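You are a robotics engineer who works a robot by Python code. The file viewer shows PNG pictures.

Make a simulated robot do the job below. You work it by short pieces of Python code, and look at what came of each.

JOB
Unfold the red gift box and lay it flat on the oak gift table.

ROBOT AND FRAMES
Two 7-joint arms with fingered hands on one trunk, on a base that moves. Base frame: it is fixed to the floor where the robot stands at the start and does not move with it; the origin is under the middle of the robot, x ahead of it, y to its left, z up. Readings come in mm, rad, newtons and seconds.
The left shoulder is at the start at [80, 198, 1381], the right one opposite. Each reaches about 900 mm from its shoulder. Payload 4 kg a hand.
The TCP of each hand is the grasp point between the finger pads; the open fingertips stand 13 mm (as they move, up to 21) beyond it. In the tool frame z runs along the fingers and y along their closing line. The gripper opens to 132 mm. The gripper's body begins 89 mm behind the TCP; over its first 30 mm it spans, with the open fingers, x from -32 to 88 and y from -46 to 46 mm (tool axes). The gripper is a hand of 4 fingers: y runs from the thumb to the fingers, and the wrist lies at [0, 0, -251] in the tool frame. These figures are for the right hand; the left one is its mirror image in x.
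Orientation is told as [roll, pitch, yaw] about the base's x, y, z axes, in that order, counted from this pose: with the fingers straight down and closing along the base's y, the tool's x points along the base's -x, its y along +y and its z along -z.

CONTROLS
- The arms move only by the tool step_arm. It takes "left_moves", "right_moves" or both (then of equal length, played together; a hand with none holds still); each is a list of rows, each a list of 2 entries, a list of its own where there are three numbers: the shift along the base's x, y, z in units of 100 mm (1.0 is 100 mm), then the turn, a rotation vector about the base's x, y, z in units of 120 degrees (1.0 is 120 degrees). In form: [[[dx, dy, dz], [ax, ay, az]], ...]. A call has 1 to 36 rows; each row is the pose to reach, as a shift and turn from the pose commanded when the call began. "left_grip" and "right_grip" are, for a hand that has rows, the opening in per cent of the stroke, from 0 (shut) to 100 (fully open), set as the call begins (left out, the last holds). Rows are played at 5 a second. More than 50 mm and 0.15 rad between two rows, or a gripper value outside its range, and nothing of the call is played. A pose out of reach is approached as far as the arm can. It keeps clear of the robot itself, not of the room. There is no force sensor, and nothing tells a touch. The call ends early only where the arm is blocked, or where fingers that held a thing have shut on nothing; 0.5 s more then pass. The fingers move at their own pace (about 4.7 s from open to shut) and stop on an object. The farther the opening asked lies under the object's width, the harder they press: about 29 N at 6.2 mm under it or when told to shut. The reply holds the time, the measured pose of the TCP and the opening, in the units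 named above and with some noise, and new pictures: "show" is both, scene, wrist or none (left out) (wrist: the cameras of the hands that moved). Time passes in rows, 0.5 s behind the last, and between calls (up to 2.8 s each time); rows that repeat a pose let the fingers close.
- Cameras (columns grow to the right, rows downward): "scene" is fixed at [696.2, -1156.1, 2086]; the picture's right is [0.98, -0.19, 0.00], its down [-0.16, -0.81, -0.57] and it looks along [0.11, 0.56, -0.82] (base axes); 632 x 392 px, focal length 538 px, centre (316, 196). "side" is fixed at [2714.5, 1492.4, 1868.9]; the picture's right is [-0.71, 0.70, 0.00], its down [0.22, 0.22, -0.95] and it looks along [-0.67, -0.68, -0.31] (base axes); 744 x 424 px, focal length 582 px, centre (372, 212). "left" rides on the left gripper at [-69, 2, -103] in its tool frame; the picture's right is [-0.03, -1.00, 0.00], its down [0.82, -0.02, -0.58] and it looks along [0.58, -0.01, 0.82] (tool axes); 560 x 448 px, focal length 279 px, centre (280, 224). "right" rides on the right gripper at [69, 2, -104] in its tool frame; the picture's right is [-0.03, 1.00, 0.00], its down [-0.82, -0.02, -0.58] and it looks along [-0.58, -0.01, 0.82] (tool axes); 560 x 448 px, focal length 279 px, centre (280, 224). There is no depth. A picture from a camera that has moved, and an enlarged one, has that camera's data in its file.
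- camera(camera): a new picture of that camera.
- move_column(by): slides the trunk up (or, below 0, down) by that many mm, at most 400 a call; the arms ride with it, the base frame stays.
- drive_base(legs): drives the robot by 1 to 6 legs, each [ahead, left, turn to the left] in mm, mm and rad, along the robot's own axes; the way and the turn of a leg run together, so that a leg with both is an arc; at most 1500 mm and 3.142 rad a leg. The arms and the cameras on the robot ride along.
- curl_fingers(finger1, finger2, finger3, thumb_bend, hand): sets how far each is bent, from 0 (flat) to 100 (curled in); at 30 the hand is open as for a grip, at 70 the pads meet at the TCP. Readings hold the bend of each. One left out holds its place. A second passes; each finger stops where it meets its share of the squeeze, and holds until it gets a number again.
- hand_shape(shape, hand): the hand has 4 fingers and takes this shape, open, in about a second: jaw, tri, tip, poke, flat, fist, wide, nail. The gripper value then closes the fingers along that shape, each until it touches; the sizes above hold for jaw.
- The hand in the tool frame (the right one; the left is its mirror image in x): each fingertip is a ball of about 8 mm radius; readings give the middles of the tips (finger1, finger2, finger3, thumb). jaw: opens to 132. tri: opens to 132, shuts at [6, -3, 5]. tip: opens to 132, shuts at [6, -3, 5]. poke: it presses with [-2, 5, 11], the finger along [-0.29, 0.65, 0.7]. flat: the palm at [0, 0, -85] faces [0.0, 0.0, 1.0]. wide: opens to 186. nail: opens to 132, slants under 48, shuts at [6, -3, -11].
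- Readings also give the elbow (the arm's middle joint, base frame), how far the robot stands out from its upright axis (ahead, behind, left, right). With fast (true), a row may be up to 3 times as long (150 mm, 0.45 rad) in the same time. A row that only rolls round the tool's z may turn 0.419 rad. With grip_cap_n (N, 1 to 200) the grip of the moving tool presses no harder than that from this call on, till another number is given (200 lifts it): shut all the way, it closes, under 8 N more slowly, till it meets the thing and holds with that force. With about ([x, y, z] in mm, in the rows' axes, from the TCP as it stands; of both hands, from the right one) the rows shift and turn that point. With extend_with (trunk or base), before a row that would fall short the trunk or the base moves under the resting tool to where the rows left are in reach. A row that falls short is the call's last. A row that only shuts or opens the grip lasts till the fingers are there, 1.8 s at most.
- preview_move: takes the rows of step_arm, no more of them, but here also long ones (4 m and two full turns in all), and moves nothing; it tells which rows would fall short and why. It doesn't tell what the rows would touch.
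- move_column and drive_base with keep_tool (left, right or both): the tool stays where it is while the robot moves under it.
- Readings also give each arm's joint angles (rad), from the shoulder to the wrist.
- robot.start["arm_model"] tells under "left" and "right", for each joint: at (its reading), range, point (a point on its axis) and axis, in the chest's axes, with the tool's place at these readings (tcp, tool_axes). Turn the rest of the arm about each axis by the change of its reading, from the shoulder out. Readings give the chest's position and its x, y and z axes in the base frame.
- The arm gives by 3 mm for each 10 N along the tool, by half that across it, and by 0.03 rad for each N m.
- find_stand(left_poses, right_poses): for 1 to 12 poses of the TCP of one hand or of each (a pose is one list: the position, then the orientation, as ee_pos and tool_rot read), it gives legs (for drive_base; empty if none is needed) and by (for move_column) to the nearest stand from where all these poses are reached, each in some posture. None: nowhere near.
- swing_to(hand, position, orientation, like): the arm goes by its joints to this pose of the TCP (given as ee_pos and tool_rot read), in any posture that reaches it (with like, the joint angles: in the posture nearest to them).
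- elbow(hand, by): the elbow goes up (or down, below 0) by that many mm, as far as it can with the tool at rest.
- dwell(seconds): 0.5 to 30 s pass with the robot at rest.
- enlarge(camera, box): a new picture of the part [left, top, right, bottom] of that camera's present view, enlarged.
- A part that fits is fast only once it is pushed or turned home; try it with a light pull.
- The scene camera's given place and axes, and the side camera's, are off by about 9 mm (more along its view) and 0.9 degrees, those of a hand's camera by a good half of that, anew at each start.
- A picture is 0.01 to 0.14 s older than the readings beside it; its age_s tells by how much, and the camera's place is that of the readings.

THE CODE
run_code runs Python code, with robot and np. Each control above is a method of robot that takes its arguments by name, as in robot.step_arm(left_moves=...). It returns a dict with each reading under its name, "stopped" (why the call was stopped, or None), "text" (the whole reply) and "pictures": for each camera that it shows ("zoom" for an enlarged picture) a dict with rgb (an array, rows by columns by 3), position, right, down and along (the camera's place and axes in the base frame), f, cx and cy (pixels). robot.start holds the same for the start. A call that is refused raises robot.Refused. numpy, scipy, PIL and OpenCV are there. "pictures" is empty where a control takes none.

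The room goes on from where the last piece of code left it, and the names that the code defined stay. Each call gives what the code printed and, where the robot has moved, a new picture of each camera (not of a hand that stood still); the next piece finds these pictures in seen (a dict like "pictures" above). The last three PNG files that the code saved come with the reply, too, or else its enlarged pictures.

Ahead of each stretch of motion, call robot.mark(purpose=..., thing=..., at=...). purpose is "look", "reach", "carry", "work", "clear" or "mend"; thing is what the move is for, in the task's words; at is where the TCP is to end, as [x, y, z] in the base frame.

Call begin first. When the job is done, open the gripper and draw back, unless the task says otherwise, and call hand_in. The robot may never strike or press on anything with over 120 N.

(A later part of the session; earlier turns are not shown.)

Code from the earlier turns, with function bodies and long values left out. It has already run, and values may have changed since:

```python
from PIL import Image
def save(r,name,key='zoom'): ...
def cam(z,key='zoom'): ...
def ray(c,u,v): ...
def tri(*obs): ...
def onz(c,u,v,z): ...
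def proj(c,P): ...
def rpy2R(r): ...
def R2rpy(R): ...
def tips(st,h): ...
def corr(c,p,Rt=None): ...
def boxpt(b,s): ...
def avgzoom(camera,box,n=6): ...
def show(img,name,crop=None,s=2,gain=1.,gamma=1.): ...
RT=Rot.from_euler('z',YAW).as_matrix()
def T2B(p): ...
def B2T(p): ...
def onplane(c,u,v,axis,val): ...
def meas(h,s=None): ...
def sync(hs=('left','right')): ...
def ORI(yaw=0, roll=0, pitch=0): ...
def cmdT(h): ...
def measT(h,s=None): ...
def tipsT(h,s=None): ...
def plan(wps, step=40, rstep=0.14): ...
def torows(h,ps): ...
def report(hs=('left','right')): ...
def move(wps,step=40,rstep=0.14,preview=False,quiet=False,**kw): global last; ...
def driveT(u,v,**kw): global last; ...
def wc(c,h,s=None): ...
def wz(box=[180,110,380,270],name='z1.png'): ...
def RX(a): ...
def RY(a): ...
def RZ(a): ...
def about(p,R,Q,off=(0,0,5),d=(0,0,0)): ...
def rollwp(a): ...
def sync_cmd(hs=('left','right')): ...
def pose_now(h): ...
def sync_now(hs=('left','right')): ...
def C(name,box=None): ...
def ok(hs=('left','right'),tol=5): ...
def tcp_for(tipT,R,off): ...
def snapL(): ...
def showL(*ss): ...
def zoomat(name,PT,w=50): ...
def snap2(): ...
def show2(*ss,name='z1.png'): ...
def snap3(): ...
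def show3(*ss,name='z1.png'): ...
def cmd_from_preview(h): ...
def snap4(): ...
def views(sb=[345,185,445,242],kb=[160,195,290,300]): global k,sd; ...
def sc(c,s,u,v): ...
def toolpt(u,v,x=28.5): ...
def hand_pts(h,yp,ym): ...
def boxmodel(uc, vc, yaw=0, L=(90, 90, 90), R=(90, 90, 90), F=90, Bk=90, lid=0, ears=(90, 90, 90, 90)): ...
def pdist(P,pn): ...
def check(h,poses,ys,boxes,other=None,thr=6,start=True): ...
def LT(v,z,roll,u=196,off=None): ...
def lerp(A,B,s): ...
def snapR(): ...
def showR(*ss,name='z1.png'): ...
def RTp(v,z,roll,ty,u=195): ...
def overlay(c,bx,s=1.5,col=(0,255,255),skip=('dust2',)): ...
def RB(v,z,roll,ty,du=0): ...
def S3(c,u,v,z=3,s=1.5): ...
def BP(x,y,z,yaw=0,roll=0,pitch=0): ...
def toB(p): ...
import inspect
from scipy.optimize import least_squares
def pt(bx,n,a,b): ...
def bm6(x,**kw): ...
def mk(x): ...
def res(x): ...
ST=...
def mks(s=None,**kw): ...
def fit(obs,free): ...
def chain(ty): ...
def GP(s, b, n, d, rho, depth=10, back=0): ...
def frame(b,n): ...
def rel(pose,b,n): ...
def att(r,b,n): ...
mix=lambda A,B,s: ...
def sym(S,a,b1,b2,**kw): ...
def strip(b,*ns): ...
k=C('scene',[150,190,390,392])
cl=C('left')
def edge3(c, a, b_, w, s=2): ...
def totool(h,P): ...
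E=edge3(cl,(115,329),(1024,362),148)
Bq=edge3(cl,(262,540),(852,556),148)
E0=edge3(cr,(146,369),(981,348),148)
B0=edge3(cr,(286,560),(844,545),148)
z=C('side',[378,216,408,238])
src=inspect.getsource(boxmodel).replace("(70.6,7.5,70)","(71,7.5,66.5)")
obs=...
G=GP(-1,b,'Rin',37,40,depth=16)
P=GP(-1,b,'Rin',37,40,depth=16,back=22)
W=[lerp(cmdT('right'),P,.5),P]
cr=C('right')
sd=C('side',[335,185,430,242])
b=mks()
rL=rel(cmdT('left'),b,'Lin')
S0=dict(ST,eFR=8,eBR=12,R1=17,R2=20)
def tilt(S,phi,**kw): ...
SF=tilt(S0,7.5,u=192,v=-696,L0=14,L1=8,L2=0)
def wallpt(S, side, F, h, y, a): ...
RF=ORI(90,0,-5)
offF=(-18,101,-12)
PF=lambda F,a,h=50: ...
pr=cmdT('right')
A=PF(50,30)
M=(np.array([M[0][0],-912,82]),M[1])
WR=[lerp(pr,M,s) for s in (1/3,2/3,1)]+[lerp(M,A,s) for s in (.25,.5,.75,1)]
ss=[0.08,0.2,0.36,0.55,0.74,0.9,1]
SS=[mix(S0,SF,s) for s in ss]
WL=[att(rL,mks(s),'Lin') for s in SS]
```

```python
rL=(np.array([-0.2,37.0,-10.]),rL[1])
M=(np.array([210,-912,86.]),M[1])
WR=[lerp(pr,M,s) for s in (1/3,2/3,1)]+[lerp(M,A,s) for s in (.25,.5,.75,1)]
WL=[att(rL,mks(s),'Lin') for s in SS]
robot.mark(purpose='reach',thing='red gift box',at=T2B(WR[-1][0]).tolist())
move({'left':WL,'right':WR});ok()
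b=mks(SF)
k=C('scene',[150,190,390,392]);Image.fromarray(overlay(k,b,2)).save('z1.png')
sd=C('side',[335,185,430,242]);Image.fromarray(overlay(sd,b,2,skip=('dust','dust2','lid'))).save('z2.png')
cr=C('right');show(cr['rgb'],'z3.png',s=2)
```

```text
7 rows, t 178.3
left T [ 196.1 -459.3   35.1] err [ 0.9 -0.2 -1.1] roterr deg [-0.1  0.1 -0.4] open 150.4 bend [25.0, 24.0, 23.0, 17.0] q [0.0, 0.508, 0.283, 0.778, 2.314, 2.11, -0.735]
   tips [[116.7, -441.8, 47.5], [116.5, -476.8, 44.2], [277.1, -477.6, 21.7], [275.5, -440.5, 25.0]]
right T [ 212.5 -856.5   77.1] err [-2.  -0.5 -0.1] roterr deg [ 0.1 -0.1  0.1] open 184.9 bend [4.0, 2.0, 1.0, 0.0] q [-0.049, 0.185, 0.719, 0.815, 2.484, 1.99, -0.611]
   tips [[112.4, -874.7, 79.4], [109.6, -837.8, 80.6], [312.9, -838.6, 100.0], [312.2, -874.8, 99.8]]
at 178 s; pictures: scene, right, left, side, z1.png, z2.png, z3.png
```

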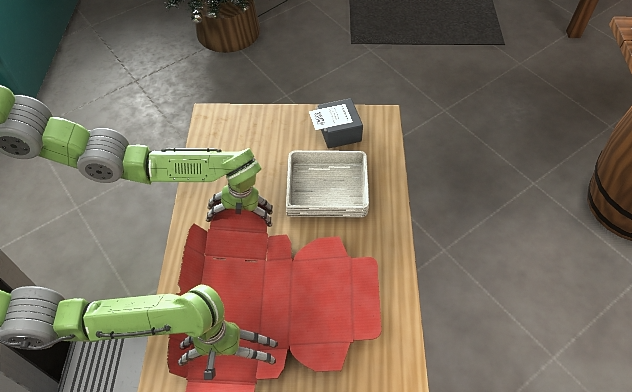

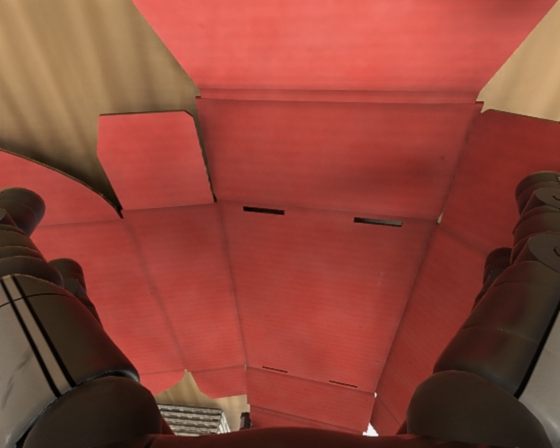

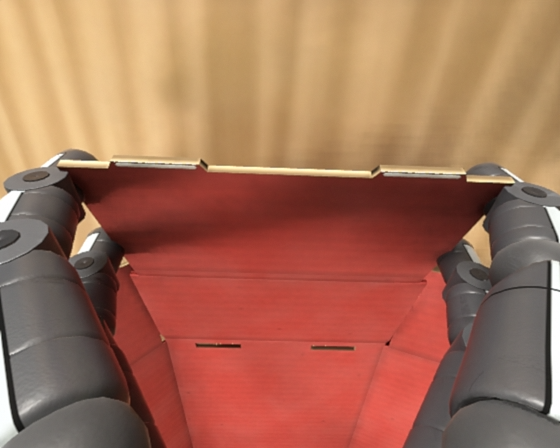

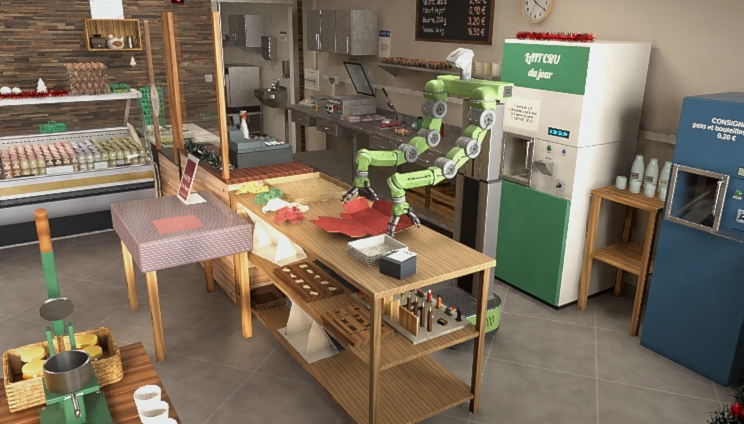

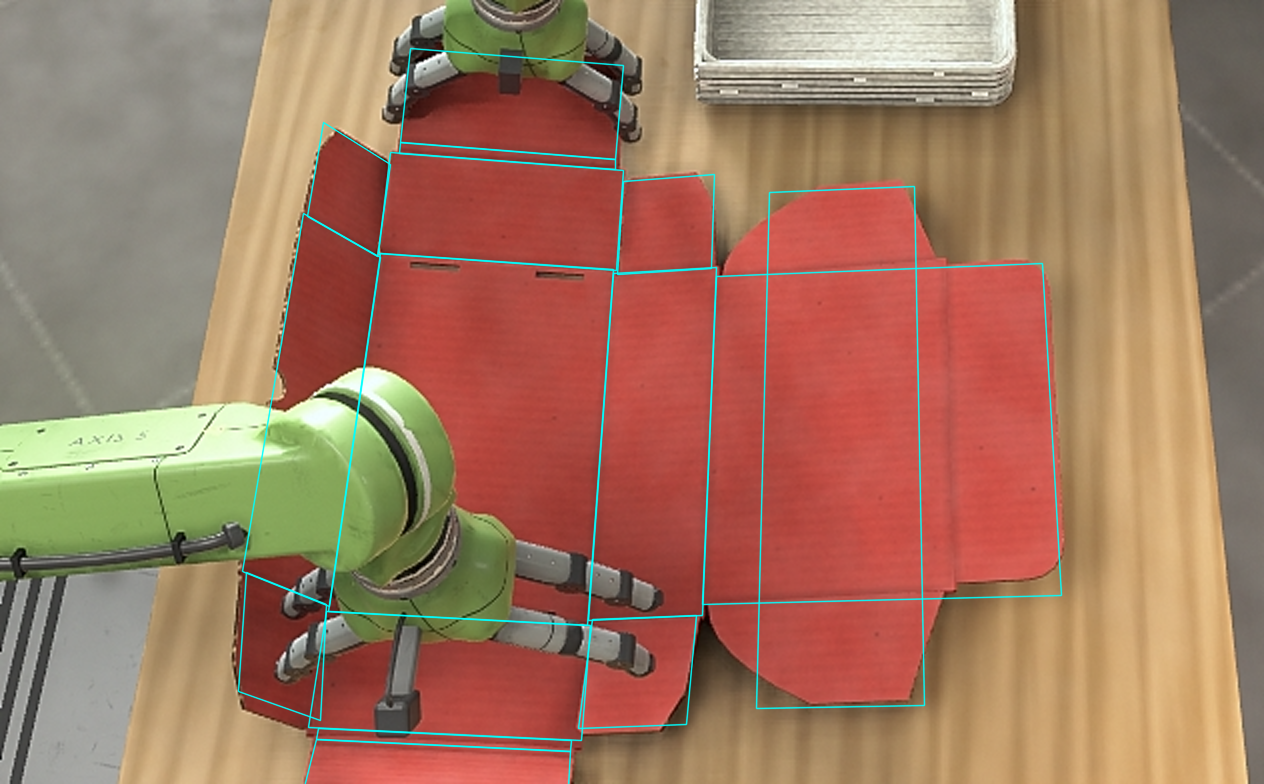

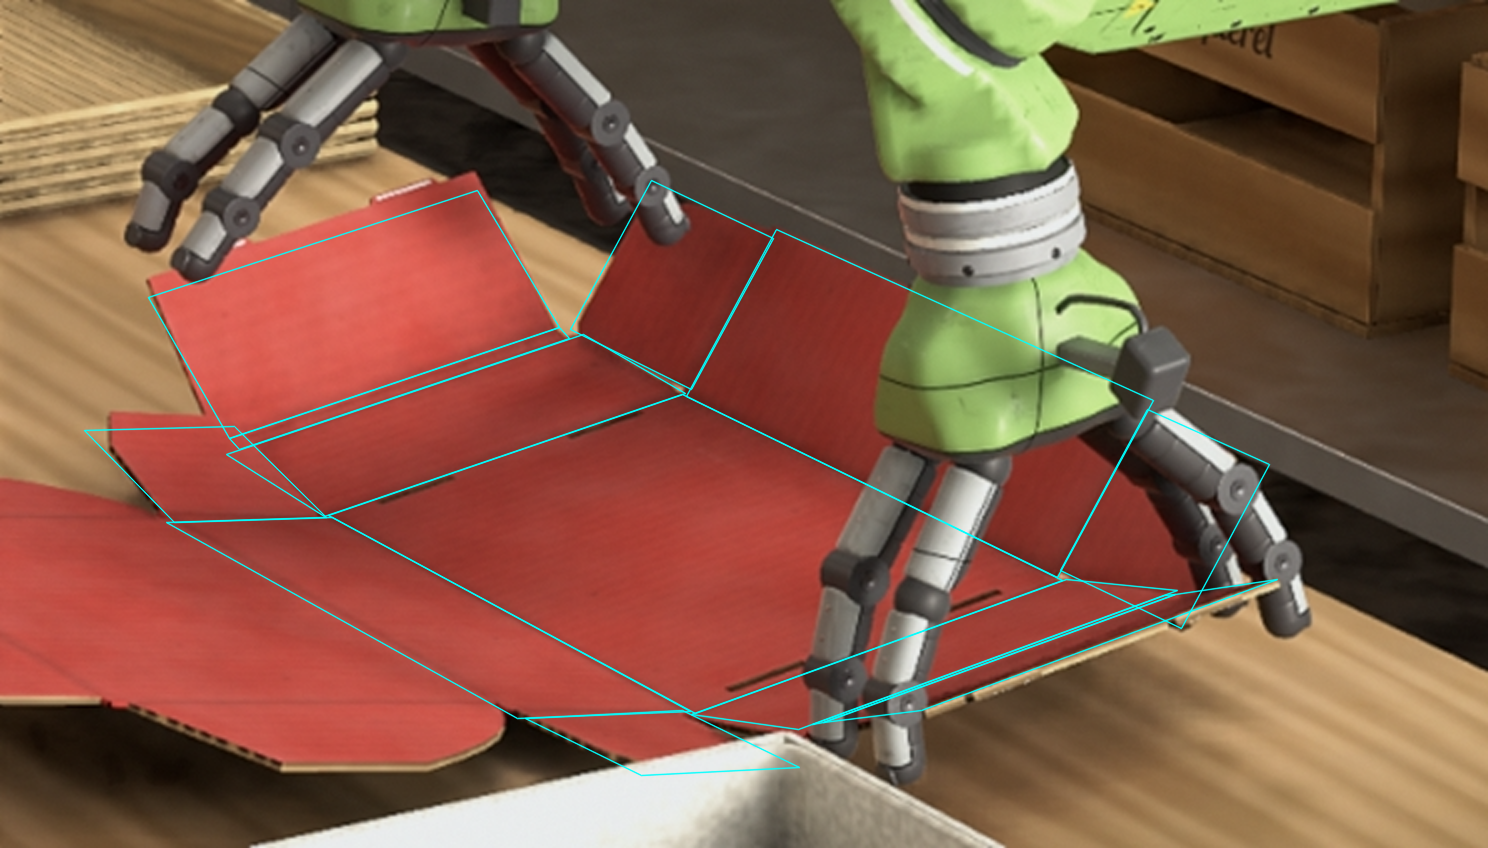

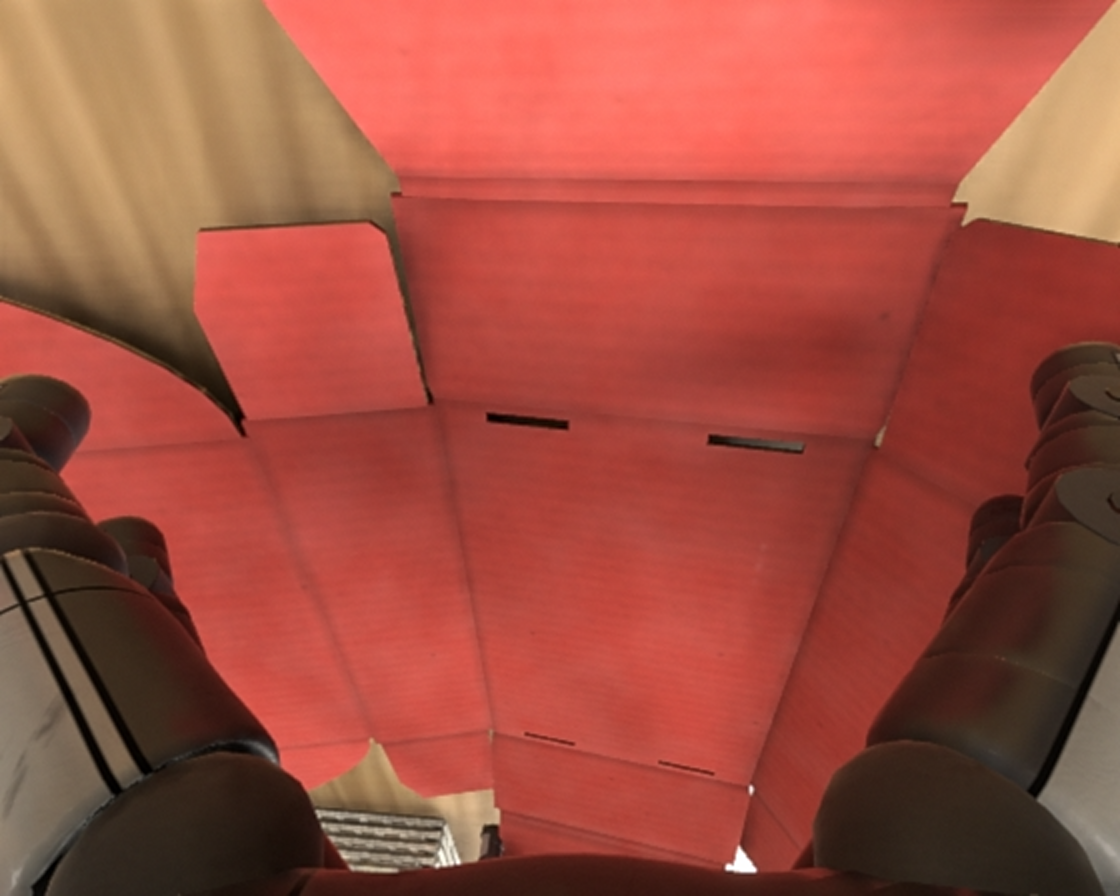

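```python
W=[PF(49,18),PF(47,7)]+[PF(F,a) for F,a in ((38,4),(28,3),(18,3),(8,3),(-1,3),(-8,3),(-12,5),(-15,6))]
robot.mark(purpose='work',thing='red gift box',at=T2B(W[-1][0]).tolist())
print([wallpt(SF,-1,F,50,-142,a).round() for F,a in ((-8,3),(-12,5),(-15,6))])
move({'right':W});ok()
b=mks(SF,F=-15,eFR=-8)
k=C('scene',[150,190,390,392]);Image.fromarray(overlay(k,b,2)).save('z1.png')
sd=C('side',[335,185,430,242]);Image.fromarray(overlay(sd,b,2,skip=('dust','dust2','lid'))).save('z2.png')
cr=C('right');show(cr['rgb'],'z3.png',s=2)
```

```text
[array([  64., -838.,   25.]), array([  64., -838.,   23.]), array([  64., -838.,   21.])]
10 rows, t 180.8
right T [ 163.2 -856.2   18.9] err [-2.5 -0.2  0.6] roterr deg [0.3 0.2 0.1] open 184.7 bend [4.0, 3.0, 1.0, 0.0] q [-0.049, 0.017, 0.688, 0.925, 2.545, 1.876, -0.553]
   tips [[63.1, -874.3, 21.7], [60.8, -838.6, 22.1], [263.7, -838.2, 41.4], [263.0, -874.4, 41.0]]
at 181 s; pictures: scene, right, side, z1.png, z2.png, z3.png
```

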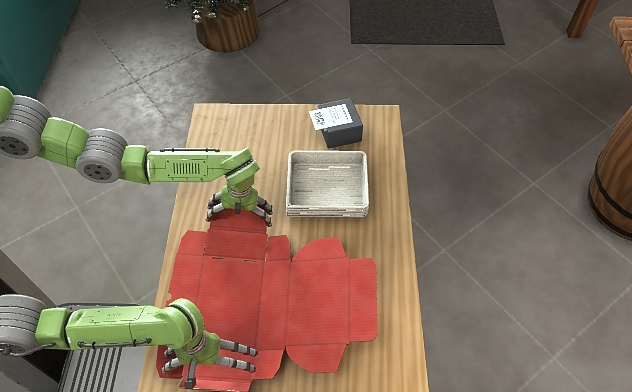

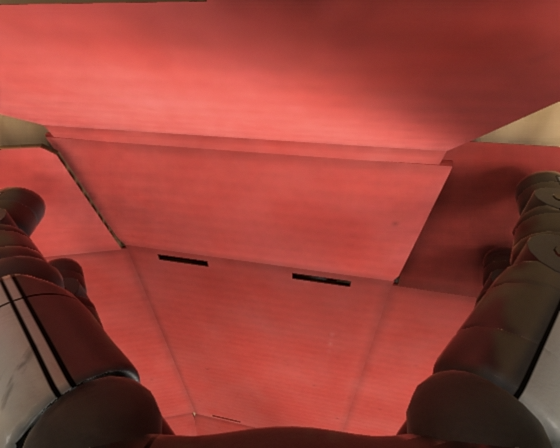

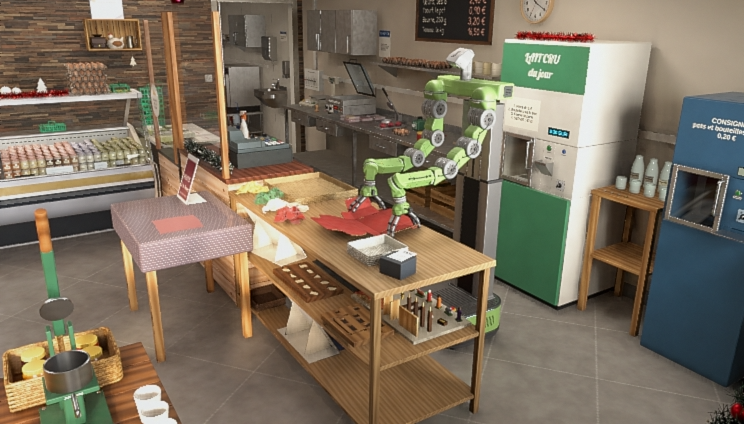

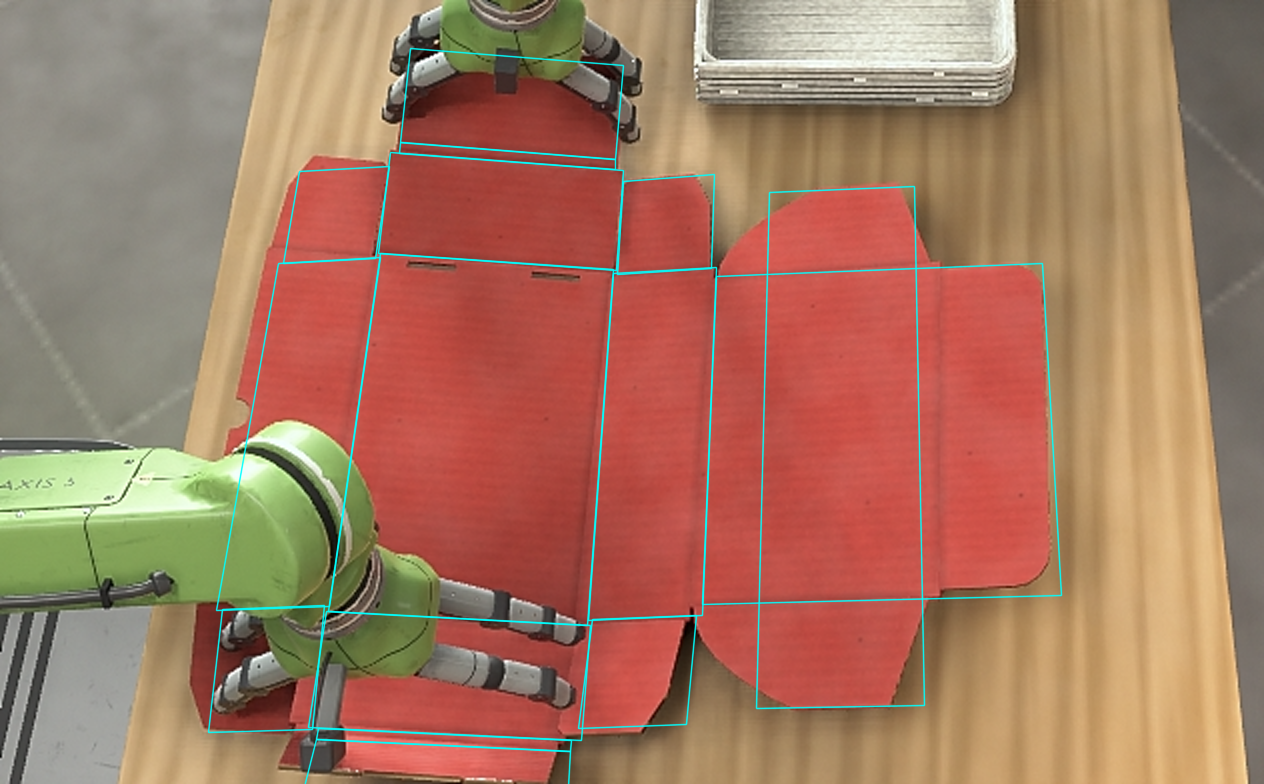

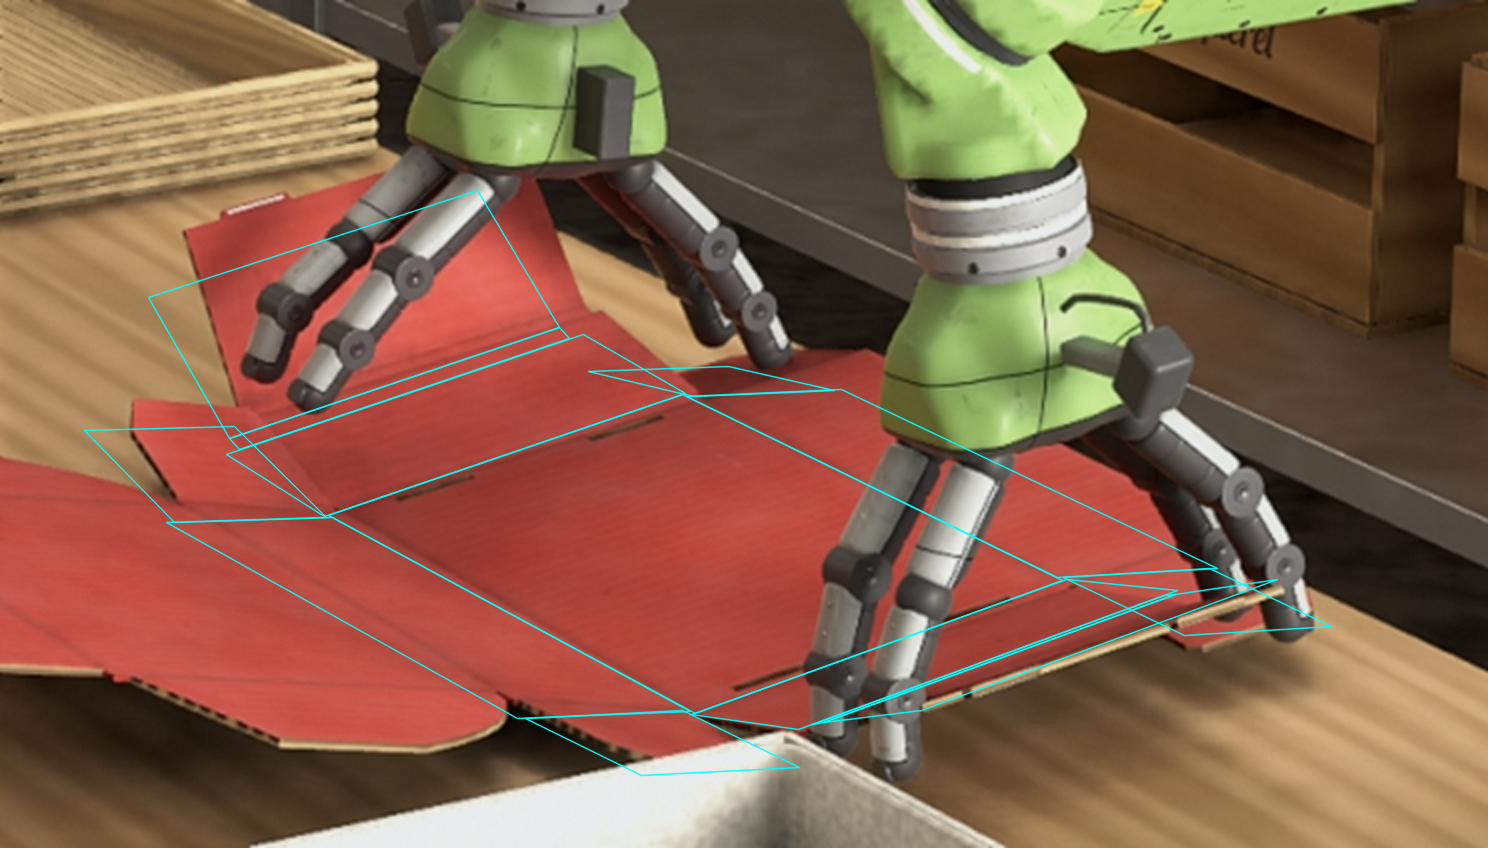

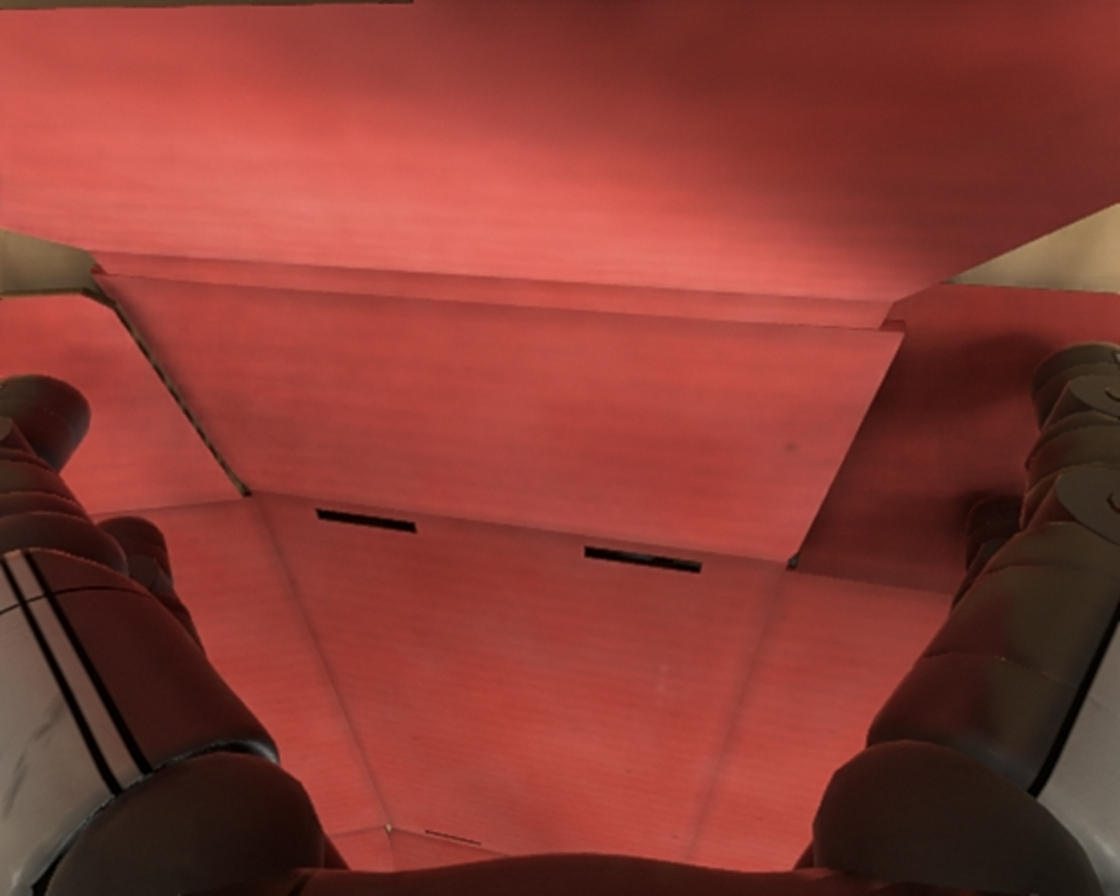

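```python
ST.update(SF);ST.update(F=-3,eFR=-15,R0=12)
obs=[(k,2,'base',1,1,611,272),(k,2,'base',0,1,376,254),(k,2,'base',1,0,574,622),(k,2,'F',1,1,267,248),(k,2,'B',1,1,712,268),(k,2,'B',0,1,686,618),(k,2,'Rout',1,1,561,738),(k,2,'Rout',0,1,291,722),(k,2,'earFR',0.8,1,207,729),(k,2,'earFL',0.8,1,313,156),(k,2,'earBR',0.8,1,643,733),
(sd,2,'F',0,1,870,349),(sd,2,'base',1,0,340,510),(sd,2,'base',0,0,702,400),(sd,2,'Rout',0,1,602,311),(sd,2,'B',0,1,178,500),(sd,2,'B',1,1,510,704),(sd,2,'Rin',1,1,185,232),(sd,2,'Lin',1,1,924,703),(sd,2,'Lin',0,1,1283,592),(sd,2,'earBR',0.8,1,134,401),
(cr,2,'base',1,0,255,492),(cr,2,'base',0,0,785,566),(cr,2,'Rout',0,1,903,332),(cr,2,'Rout',1,1,92,272),(cr,2,'base',1,1,392,828)]
fit(obs,['u','v','yaw','z','rx','ry','L0','R0','R2','F','Bk','eFR','eFL','eBR'])
```

```text
{'u': 186.4, 'v': -697.1, 'yaw': -1.3, 'z': 8.9, 'rx': -0.1, 'ry': 6.0, 'L0': 13.8, 'R0': 10.8, 'R2': 30.7, 'F': 1.2, 'Bk': 17.8, 'eFR': -17.8, 'eFL': 4.9, 'eBR': 13.9} max 4.2 at ('base', 1, 0, 574, 622) std 1.6
at 181 s; pictures: none, as the robot has not moved
```

```python
p,R=cmdT('right')
move({'right':[(p+np.array([3,0,-7.]),R)]},step=3);ok()
k=C('scene',[150,190,390,392]);show(k['rgb'],'z1.png',s=2)
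sd=C('side',[335,185,430,242]);show(sd['rgb'],'z2.png',s=2)
```

```text
3 rows, t 181.7
right T [ 167.1 -856.     9.8] err [-1.5 -0.  -1.5] roterr deg [0.5 0.4 0.2] open 185.0 bend [4.0, 2.0, 1.0, 0.0] q [-0.049, 0.049, 0.658, 0.901, 2.56, 1.847, -0.543]
   tips [[67.1, -874.5, 12.9], [64.0, -838.2, 15.2], [267.7, -837.9, 31.9], [267.1, -874.1, 31.5]]
at 182 s; pictures: scene, right, side, z1.png, z2.png
```

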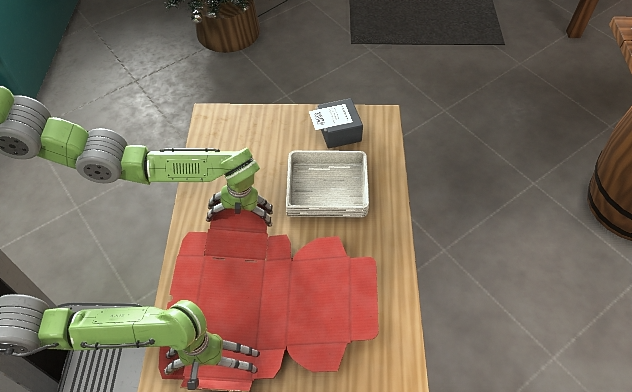

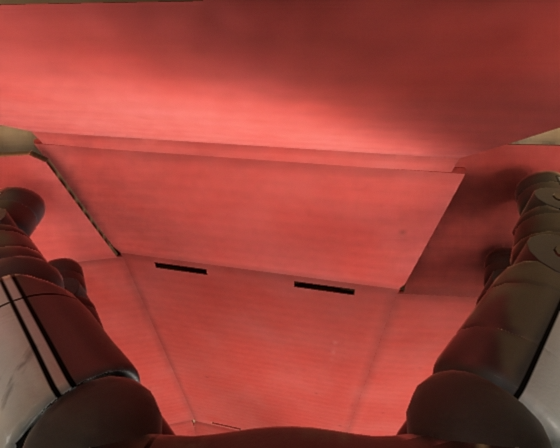

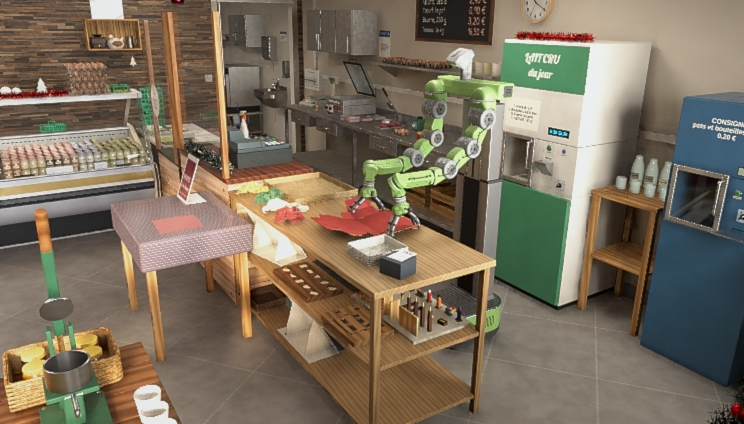

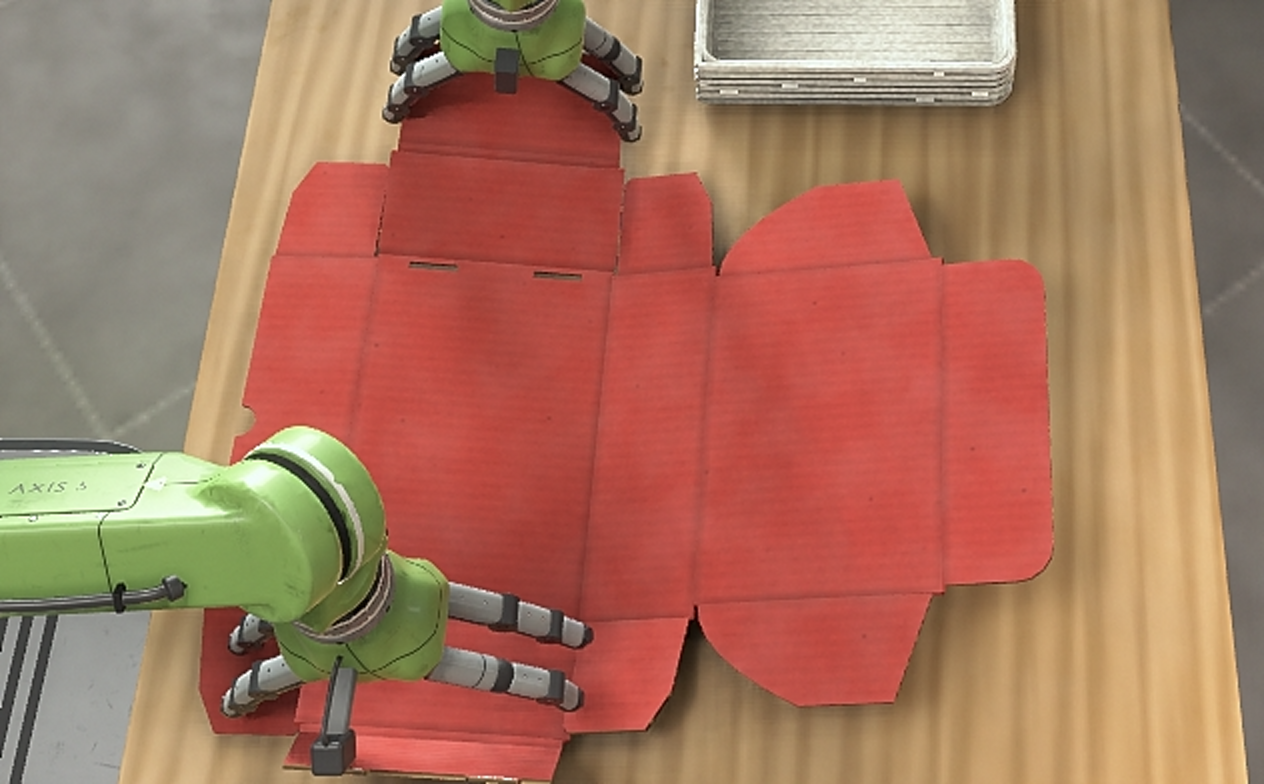

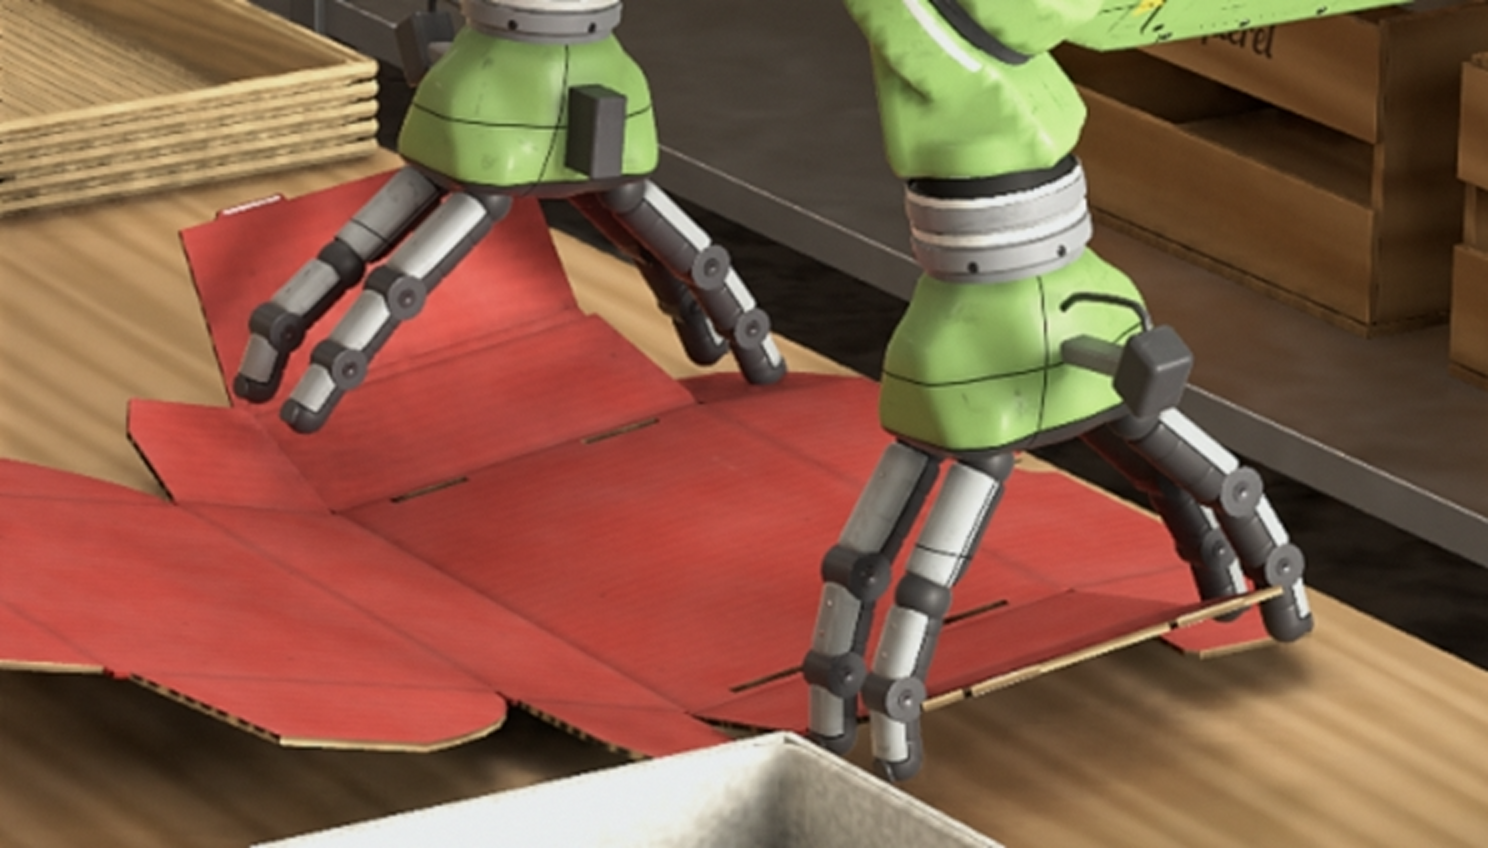

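```python
obs=[(k,2,'base',1,1,613,272),(k,2,'base',0,1,378,254),(k,2,'base',1,0,578,622),(k,2,'F',1,1,273,256),(k,2,'B',1,1,714,267),(k,2,'B',0,1,689,617),(k,2,'earFR',0.8,1,214,733),(k,2,'earFL',0.8,1,317,163),
(sd,2,'F',0,1,858,377),(sd,2,'base',1,0,332,511),(sd,2,'base',0,0,696,402),(sd,2,'base',0,1,1070,589),(sd,2,'B',0,1,173,502),(sd,2,'B',1,1,510,704),(sd,2,'Lin',1,1,924,706),(sd,2,'Lin',0,1,1281,593)]
fit(obs,['u','v','yaw','z','rx','ry','L0','F','Bk','eFR','eFL'])
d=(ST['F']+18)/4.3*1.15;print(d)
SF2=tilt(SF,7.5+d)
W=[att(rL,mks(mix(SF,SF2,s)),'Lin') for s in (.33,.67,1)]
robot.mark(purpose='work',thing='red gift box',at=T2B(W[-1][0]).tolist())
move({'left':W});ok()
k=C('scene',[150,190,390,392]);show(k['rgb'],'z1.png',s=2)
sd=C('side',[335,185,430,242]);show(sd['rgb'],'z2.png',s=2)
```

```text
{'u': 188.7, 'v': -696.4, 'yaw': -1.0, 'z': 9.1, 'rx': 0.1, 'ry': 5.4, 'L0': 13.3, 'F': -5.9, 'Bk': 16.6, 'eFR': -10.6, 'eFL': 2.2} max 3.6 at ('earFR', 0.8, 1, 214, 733) std 1.3
3.2360465116279067
3 rows, t 182.6
left T [ 195.8 -459.3   40.9] err [-0.8 -0.2  0.6] roterr deg [-0.1 -1.3 -0.8] open 150.0 bend [25.0, 25.0, 23.0, 17.0] q [-0.002, 0.562, 0.264, 0.723, 2.304, 2.124, -0.75]
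   tips [[117.0, -441.1, 55.8], [116.2, -475.9, 50.3], [276.2, -478.2, 24.9], [275.1, -441.7, 28.3]]
at 183 s; pictures: scene, left, side, z1.png, z2.png
```

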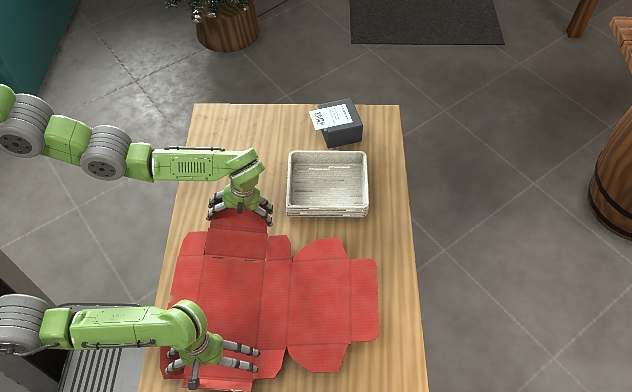

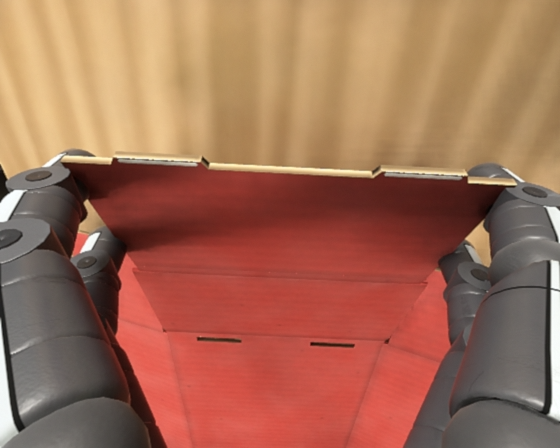

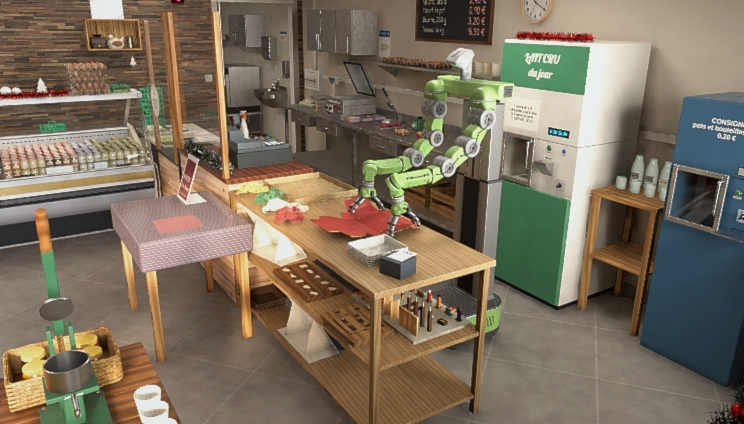

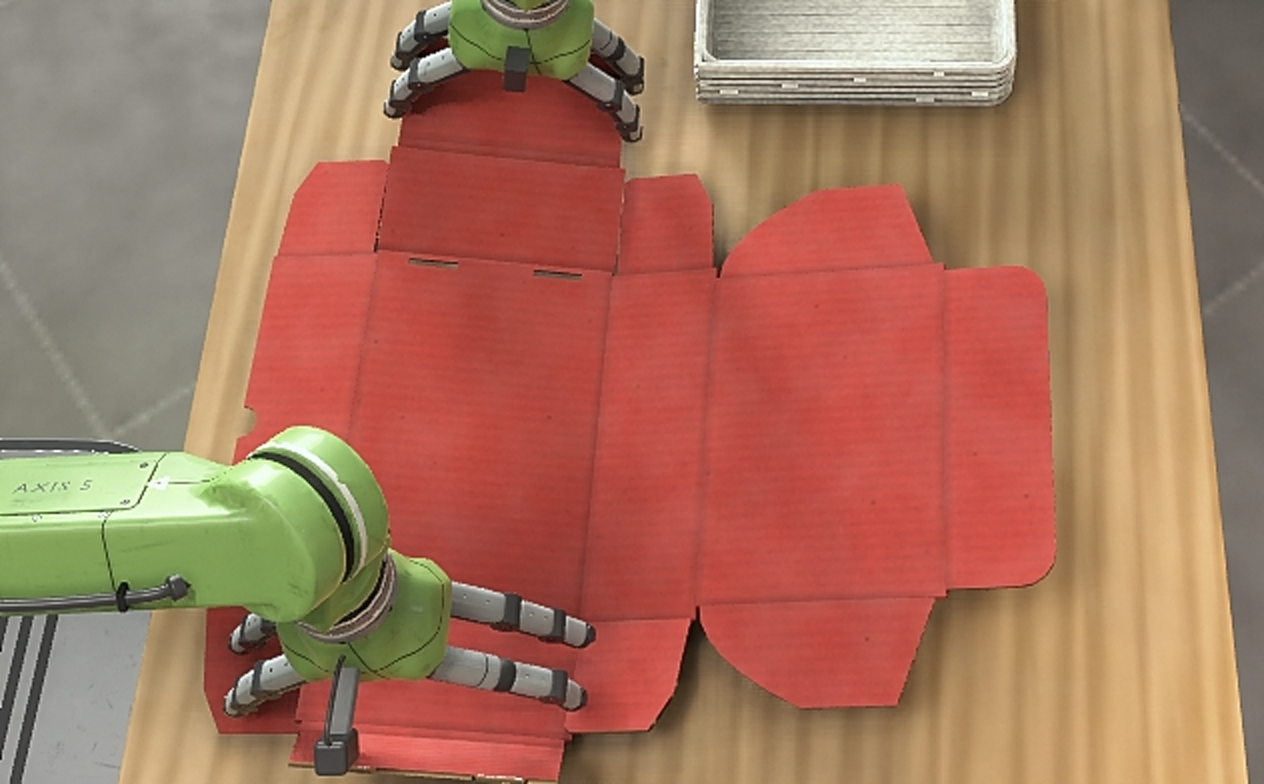

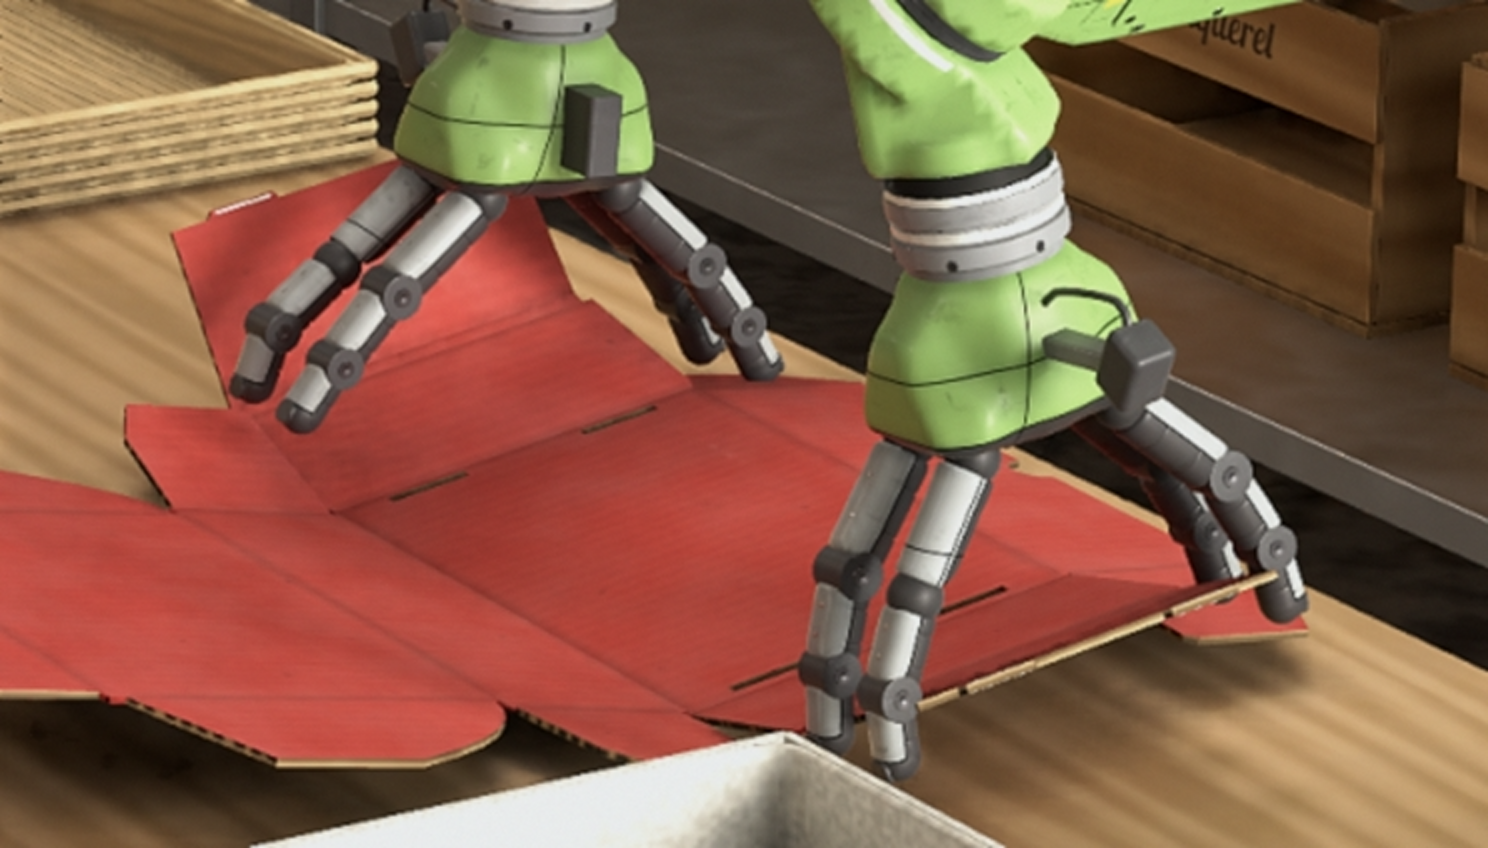

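```python
obs=[(k,2,'base',1,1,613,272),(k,2,'base',0,1,378,249),(k,2,'base',1,0,578,622),(k,2,'F',1,1,274,256),(k,2,'B',1,1,715,268),(k,2,'B',0,1,692,618),(k,2,'earFR',0.8,1,220,733),(k,2,'earFL',0.8,1,318,163),
(sd,2,'F',0,1,853,382),(sd,2,'base',1,0,332,511),(sd,2,'base',0,0,692,387),(sd,2,'base',0,1,1070,573),(sd,2,'B',0,1,171,510),(sd,2,'B',1,1,508,708),(sd,2,'Lin',1,1,922,706),(sd,2,'Lin',0,1,1276,575)]
fit(obs,['u','v','yaw','z','rx','ry','L0','F','Bk','eFR','eFL'])
report()
```

```text
{'u': 189.4, 'v': -696.4, 'yaw': -0.9, 'z': 12.4, 'rx': 0.3, 'ry': 7.7, 'L0': 13.0, 'F': -14.0, 'Bk': 17.0, 'eFR': -11.2, 'eFL': 0.9} max 3.3 at ('earFR', 0.8, 1, 220, 733) std 1.2
left T [ 195.8 -459.3   40.9] err [-0.8 -0.2  0.6] roterr deg [-0.1 -1.3 -0.8] open 150.0 bend [25.0, 25.0, 23.0, 17.0] q [-0.002, 0.562, 0.264, 0.723, 2.304, 2.124, -0.75]
   tips [[117.0, -441.1, 55.8], [116.2, -475.9, 50.3], [276.2, -478.2, 24.9], [275.1, -441.7, 28.3]]
right T [ 168.5 -855.6   12.1] err [-0.2  0.4  0.8] roterr deg [0.3 0.5 0.4] open 185.1 bend [4.0, 1.0, 1.0, 0.0] q [-0.049, 0.052, 0.658, 0.897, 2.56, 1.848, -0.545]
   tips [[68.5, -874.3, 15.5], [64.5, -838.0, 16.6], [269.1, -837.2, 34.0], [268.5, -873.4, 33.6]]
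at 183 s; pictures: none, as the robot has not moved
```

```python
SF3=tilt(SF,7.5+d+1.5);SBk=tilt(SF,-10,F=8,Bk=17,eBR=14,eFR=0,R0=11,R1=20,R2=24)
RB=ORI(90,0,0);offB=(-18,-101,-12.5)
SBa=tilt(SBk,-9)
PB=lambda F,a,h=30,S=SBa:(tcp_for(wallpt(S,1,F,h,-163,a),RB,offB),RB)
pr=cmdT('right');A=PB(18,36,S=SBk)
M=(pr[0]+np.array([3,-2,26]),pr[1])
WR=[pr,pr,lerp(pr,M,.5),M]+[lerp(M,A,s) for s in (.3,.6,.85,1)]
SS=[mix(SF2,SF3,.6),SF3]+[tilt(dict(SBk,F=0),phi) for phi in (10,6,1.5,-3,-7,-10)]
WL=[att(rL,mks(s),'Lin') for s in SS]
check('left',WL,(82,82),[strip(mks(s),'Lin') for s in SS],thr=8)
check('right',WR,(102,102),[mks(s) for s in SS],thr=8)
r=move({'left':WL,'right':WR},preview=True)
```

```text
seg 0 [ 197. -459.   41.] 
 seg 1 [ 197. -459.   42.] 
 seg 2 [ 196. -459.   39.] 
 seg 3 [ 195. -459.   34.] 
 seg 4 [ 192. -459.   28.] 
 seg 5 [ 190. -459.   30.] 
 seg 6 [ 189. -459.   35.] 
 seg 7 [ 187. -459.   39.] 
 seg 0 [ 169. -856.   11.] Mtip-earBR 8, Pmid-earFR -6, Pprox-earFR -12, Ptip-table 6
 seg 1 [ 169. -856.   11.] Mtip-earBR 8, Pmid-earFR -4, Pprox-earFR -12, Ptip-table 6
 seg 2 [ 170. -857.   24.] Pdist-earFR -9, Pmid-earFR 7, Ptip-earFR 0
 seg 3 [ 172. -858.   37.] Ptip-earFR 8
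 seg 4 [ 173. -864.   45.] 
 seg 5 [ 175. -869.   52.] 
 seg 6 [ 177. -874.   58.] 
 seg 7 [ 178. -877.   62.] 
8 rows every row is in reach
left fingertips at the last pose, as now bent (base frame): [[564.0, -302.0, 850.0], [557.0, -337.0, 845.0], [713.0, -371.0, 874.0], [718.0, -334.0, 877.0]]
right fingertips at the last pose, as now bent (base frame): [[437.0, -739.0, 896.0], [441.0, -704.0, 898.0], [642.0, -747.0, 899.0], [633.0, -783.0, 900.0]]
at 183 s; pictures: scene, side
```

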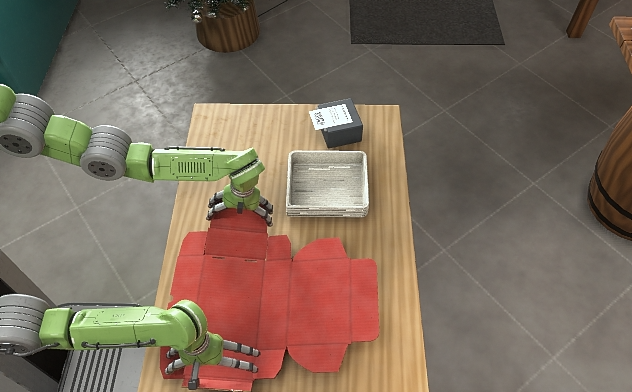

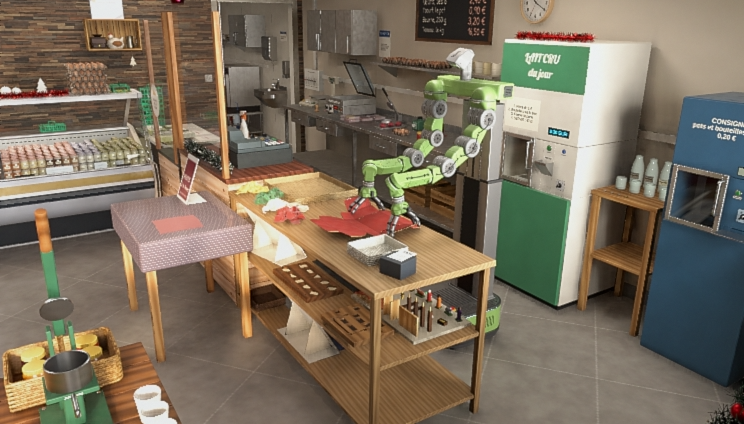

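```python
robot.mark(purpose='reach',thing='red gift box',at=T2B(WR[-1][0]).tolist())
move({'left':WL,'right':WR});ok()
b=mks(SBk)
k=C('scene',[150,190,390,392]);Image.fromarray(overlay(k,b,2)).save('z1.png')
sd=C('side',[335,185,430,242]);Image.fromarray(overlay(sd,b,2,skip=('dust','dust2','lid'))).save('z2.png')
cr=C('right');show(cr['rgb'],'z3.png',s=2)
```

```text
8 rows, t 184.8
left T [ 187.3 -459.    39.4] err [-0.   0.1  0.1] roterr deg [ 0.3  0.5 -0.3] open 150.1 bend [25.0, 25.0, 23.0, 18.0] q [-0.003, 0.148, 0.394, 1.201, 2.407, 1.929, -0.621]
   tips [[107.6, -441.5, 28.1], [109.2, -477.1, 24.3], [268.7, -477.2, 50.2], [266.2, -440.7, 53.2]]
right T [ 175.1 -877.9   62. ] err [-2.5 -0.9 -0.2] roterr deg [ 0.1 -0.1  0.1] open 184.8 bend [4.0, 3.0, 1.0, 0.0] q [-0.005, 0.112, 0.763, 0.822, 2.435, 2.086, -0.709]
   tips [[75.7, -896.1, 73.1], [74.0, -859.6, 73.0], [277.2, -859.9, 76.0], [276.5, -896.1, 75.8]]
at 185 s; pictures: scene, right, left, side, z1.png, z2.png, z3.png
```

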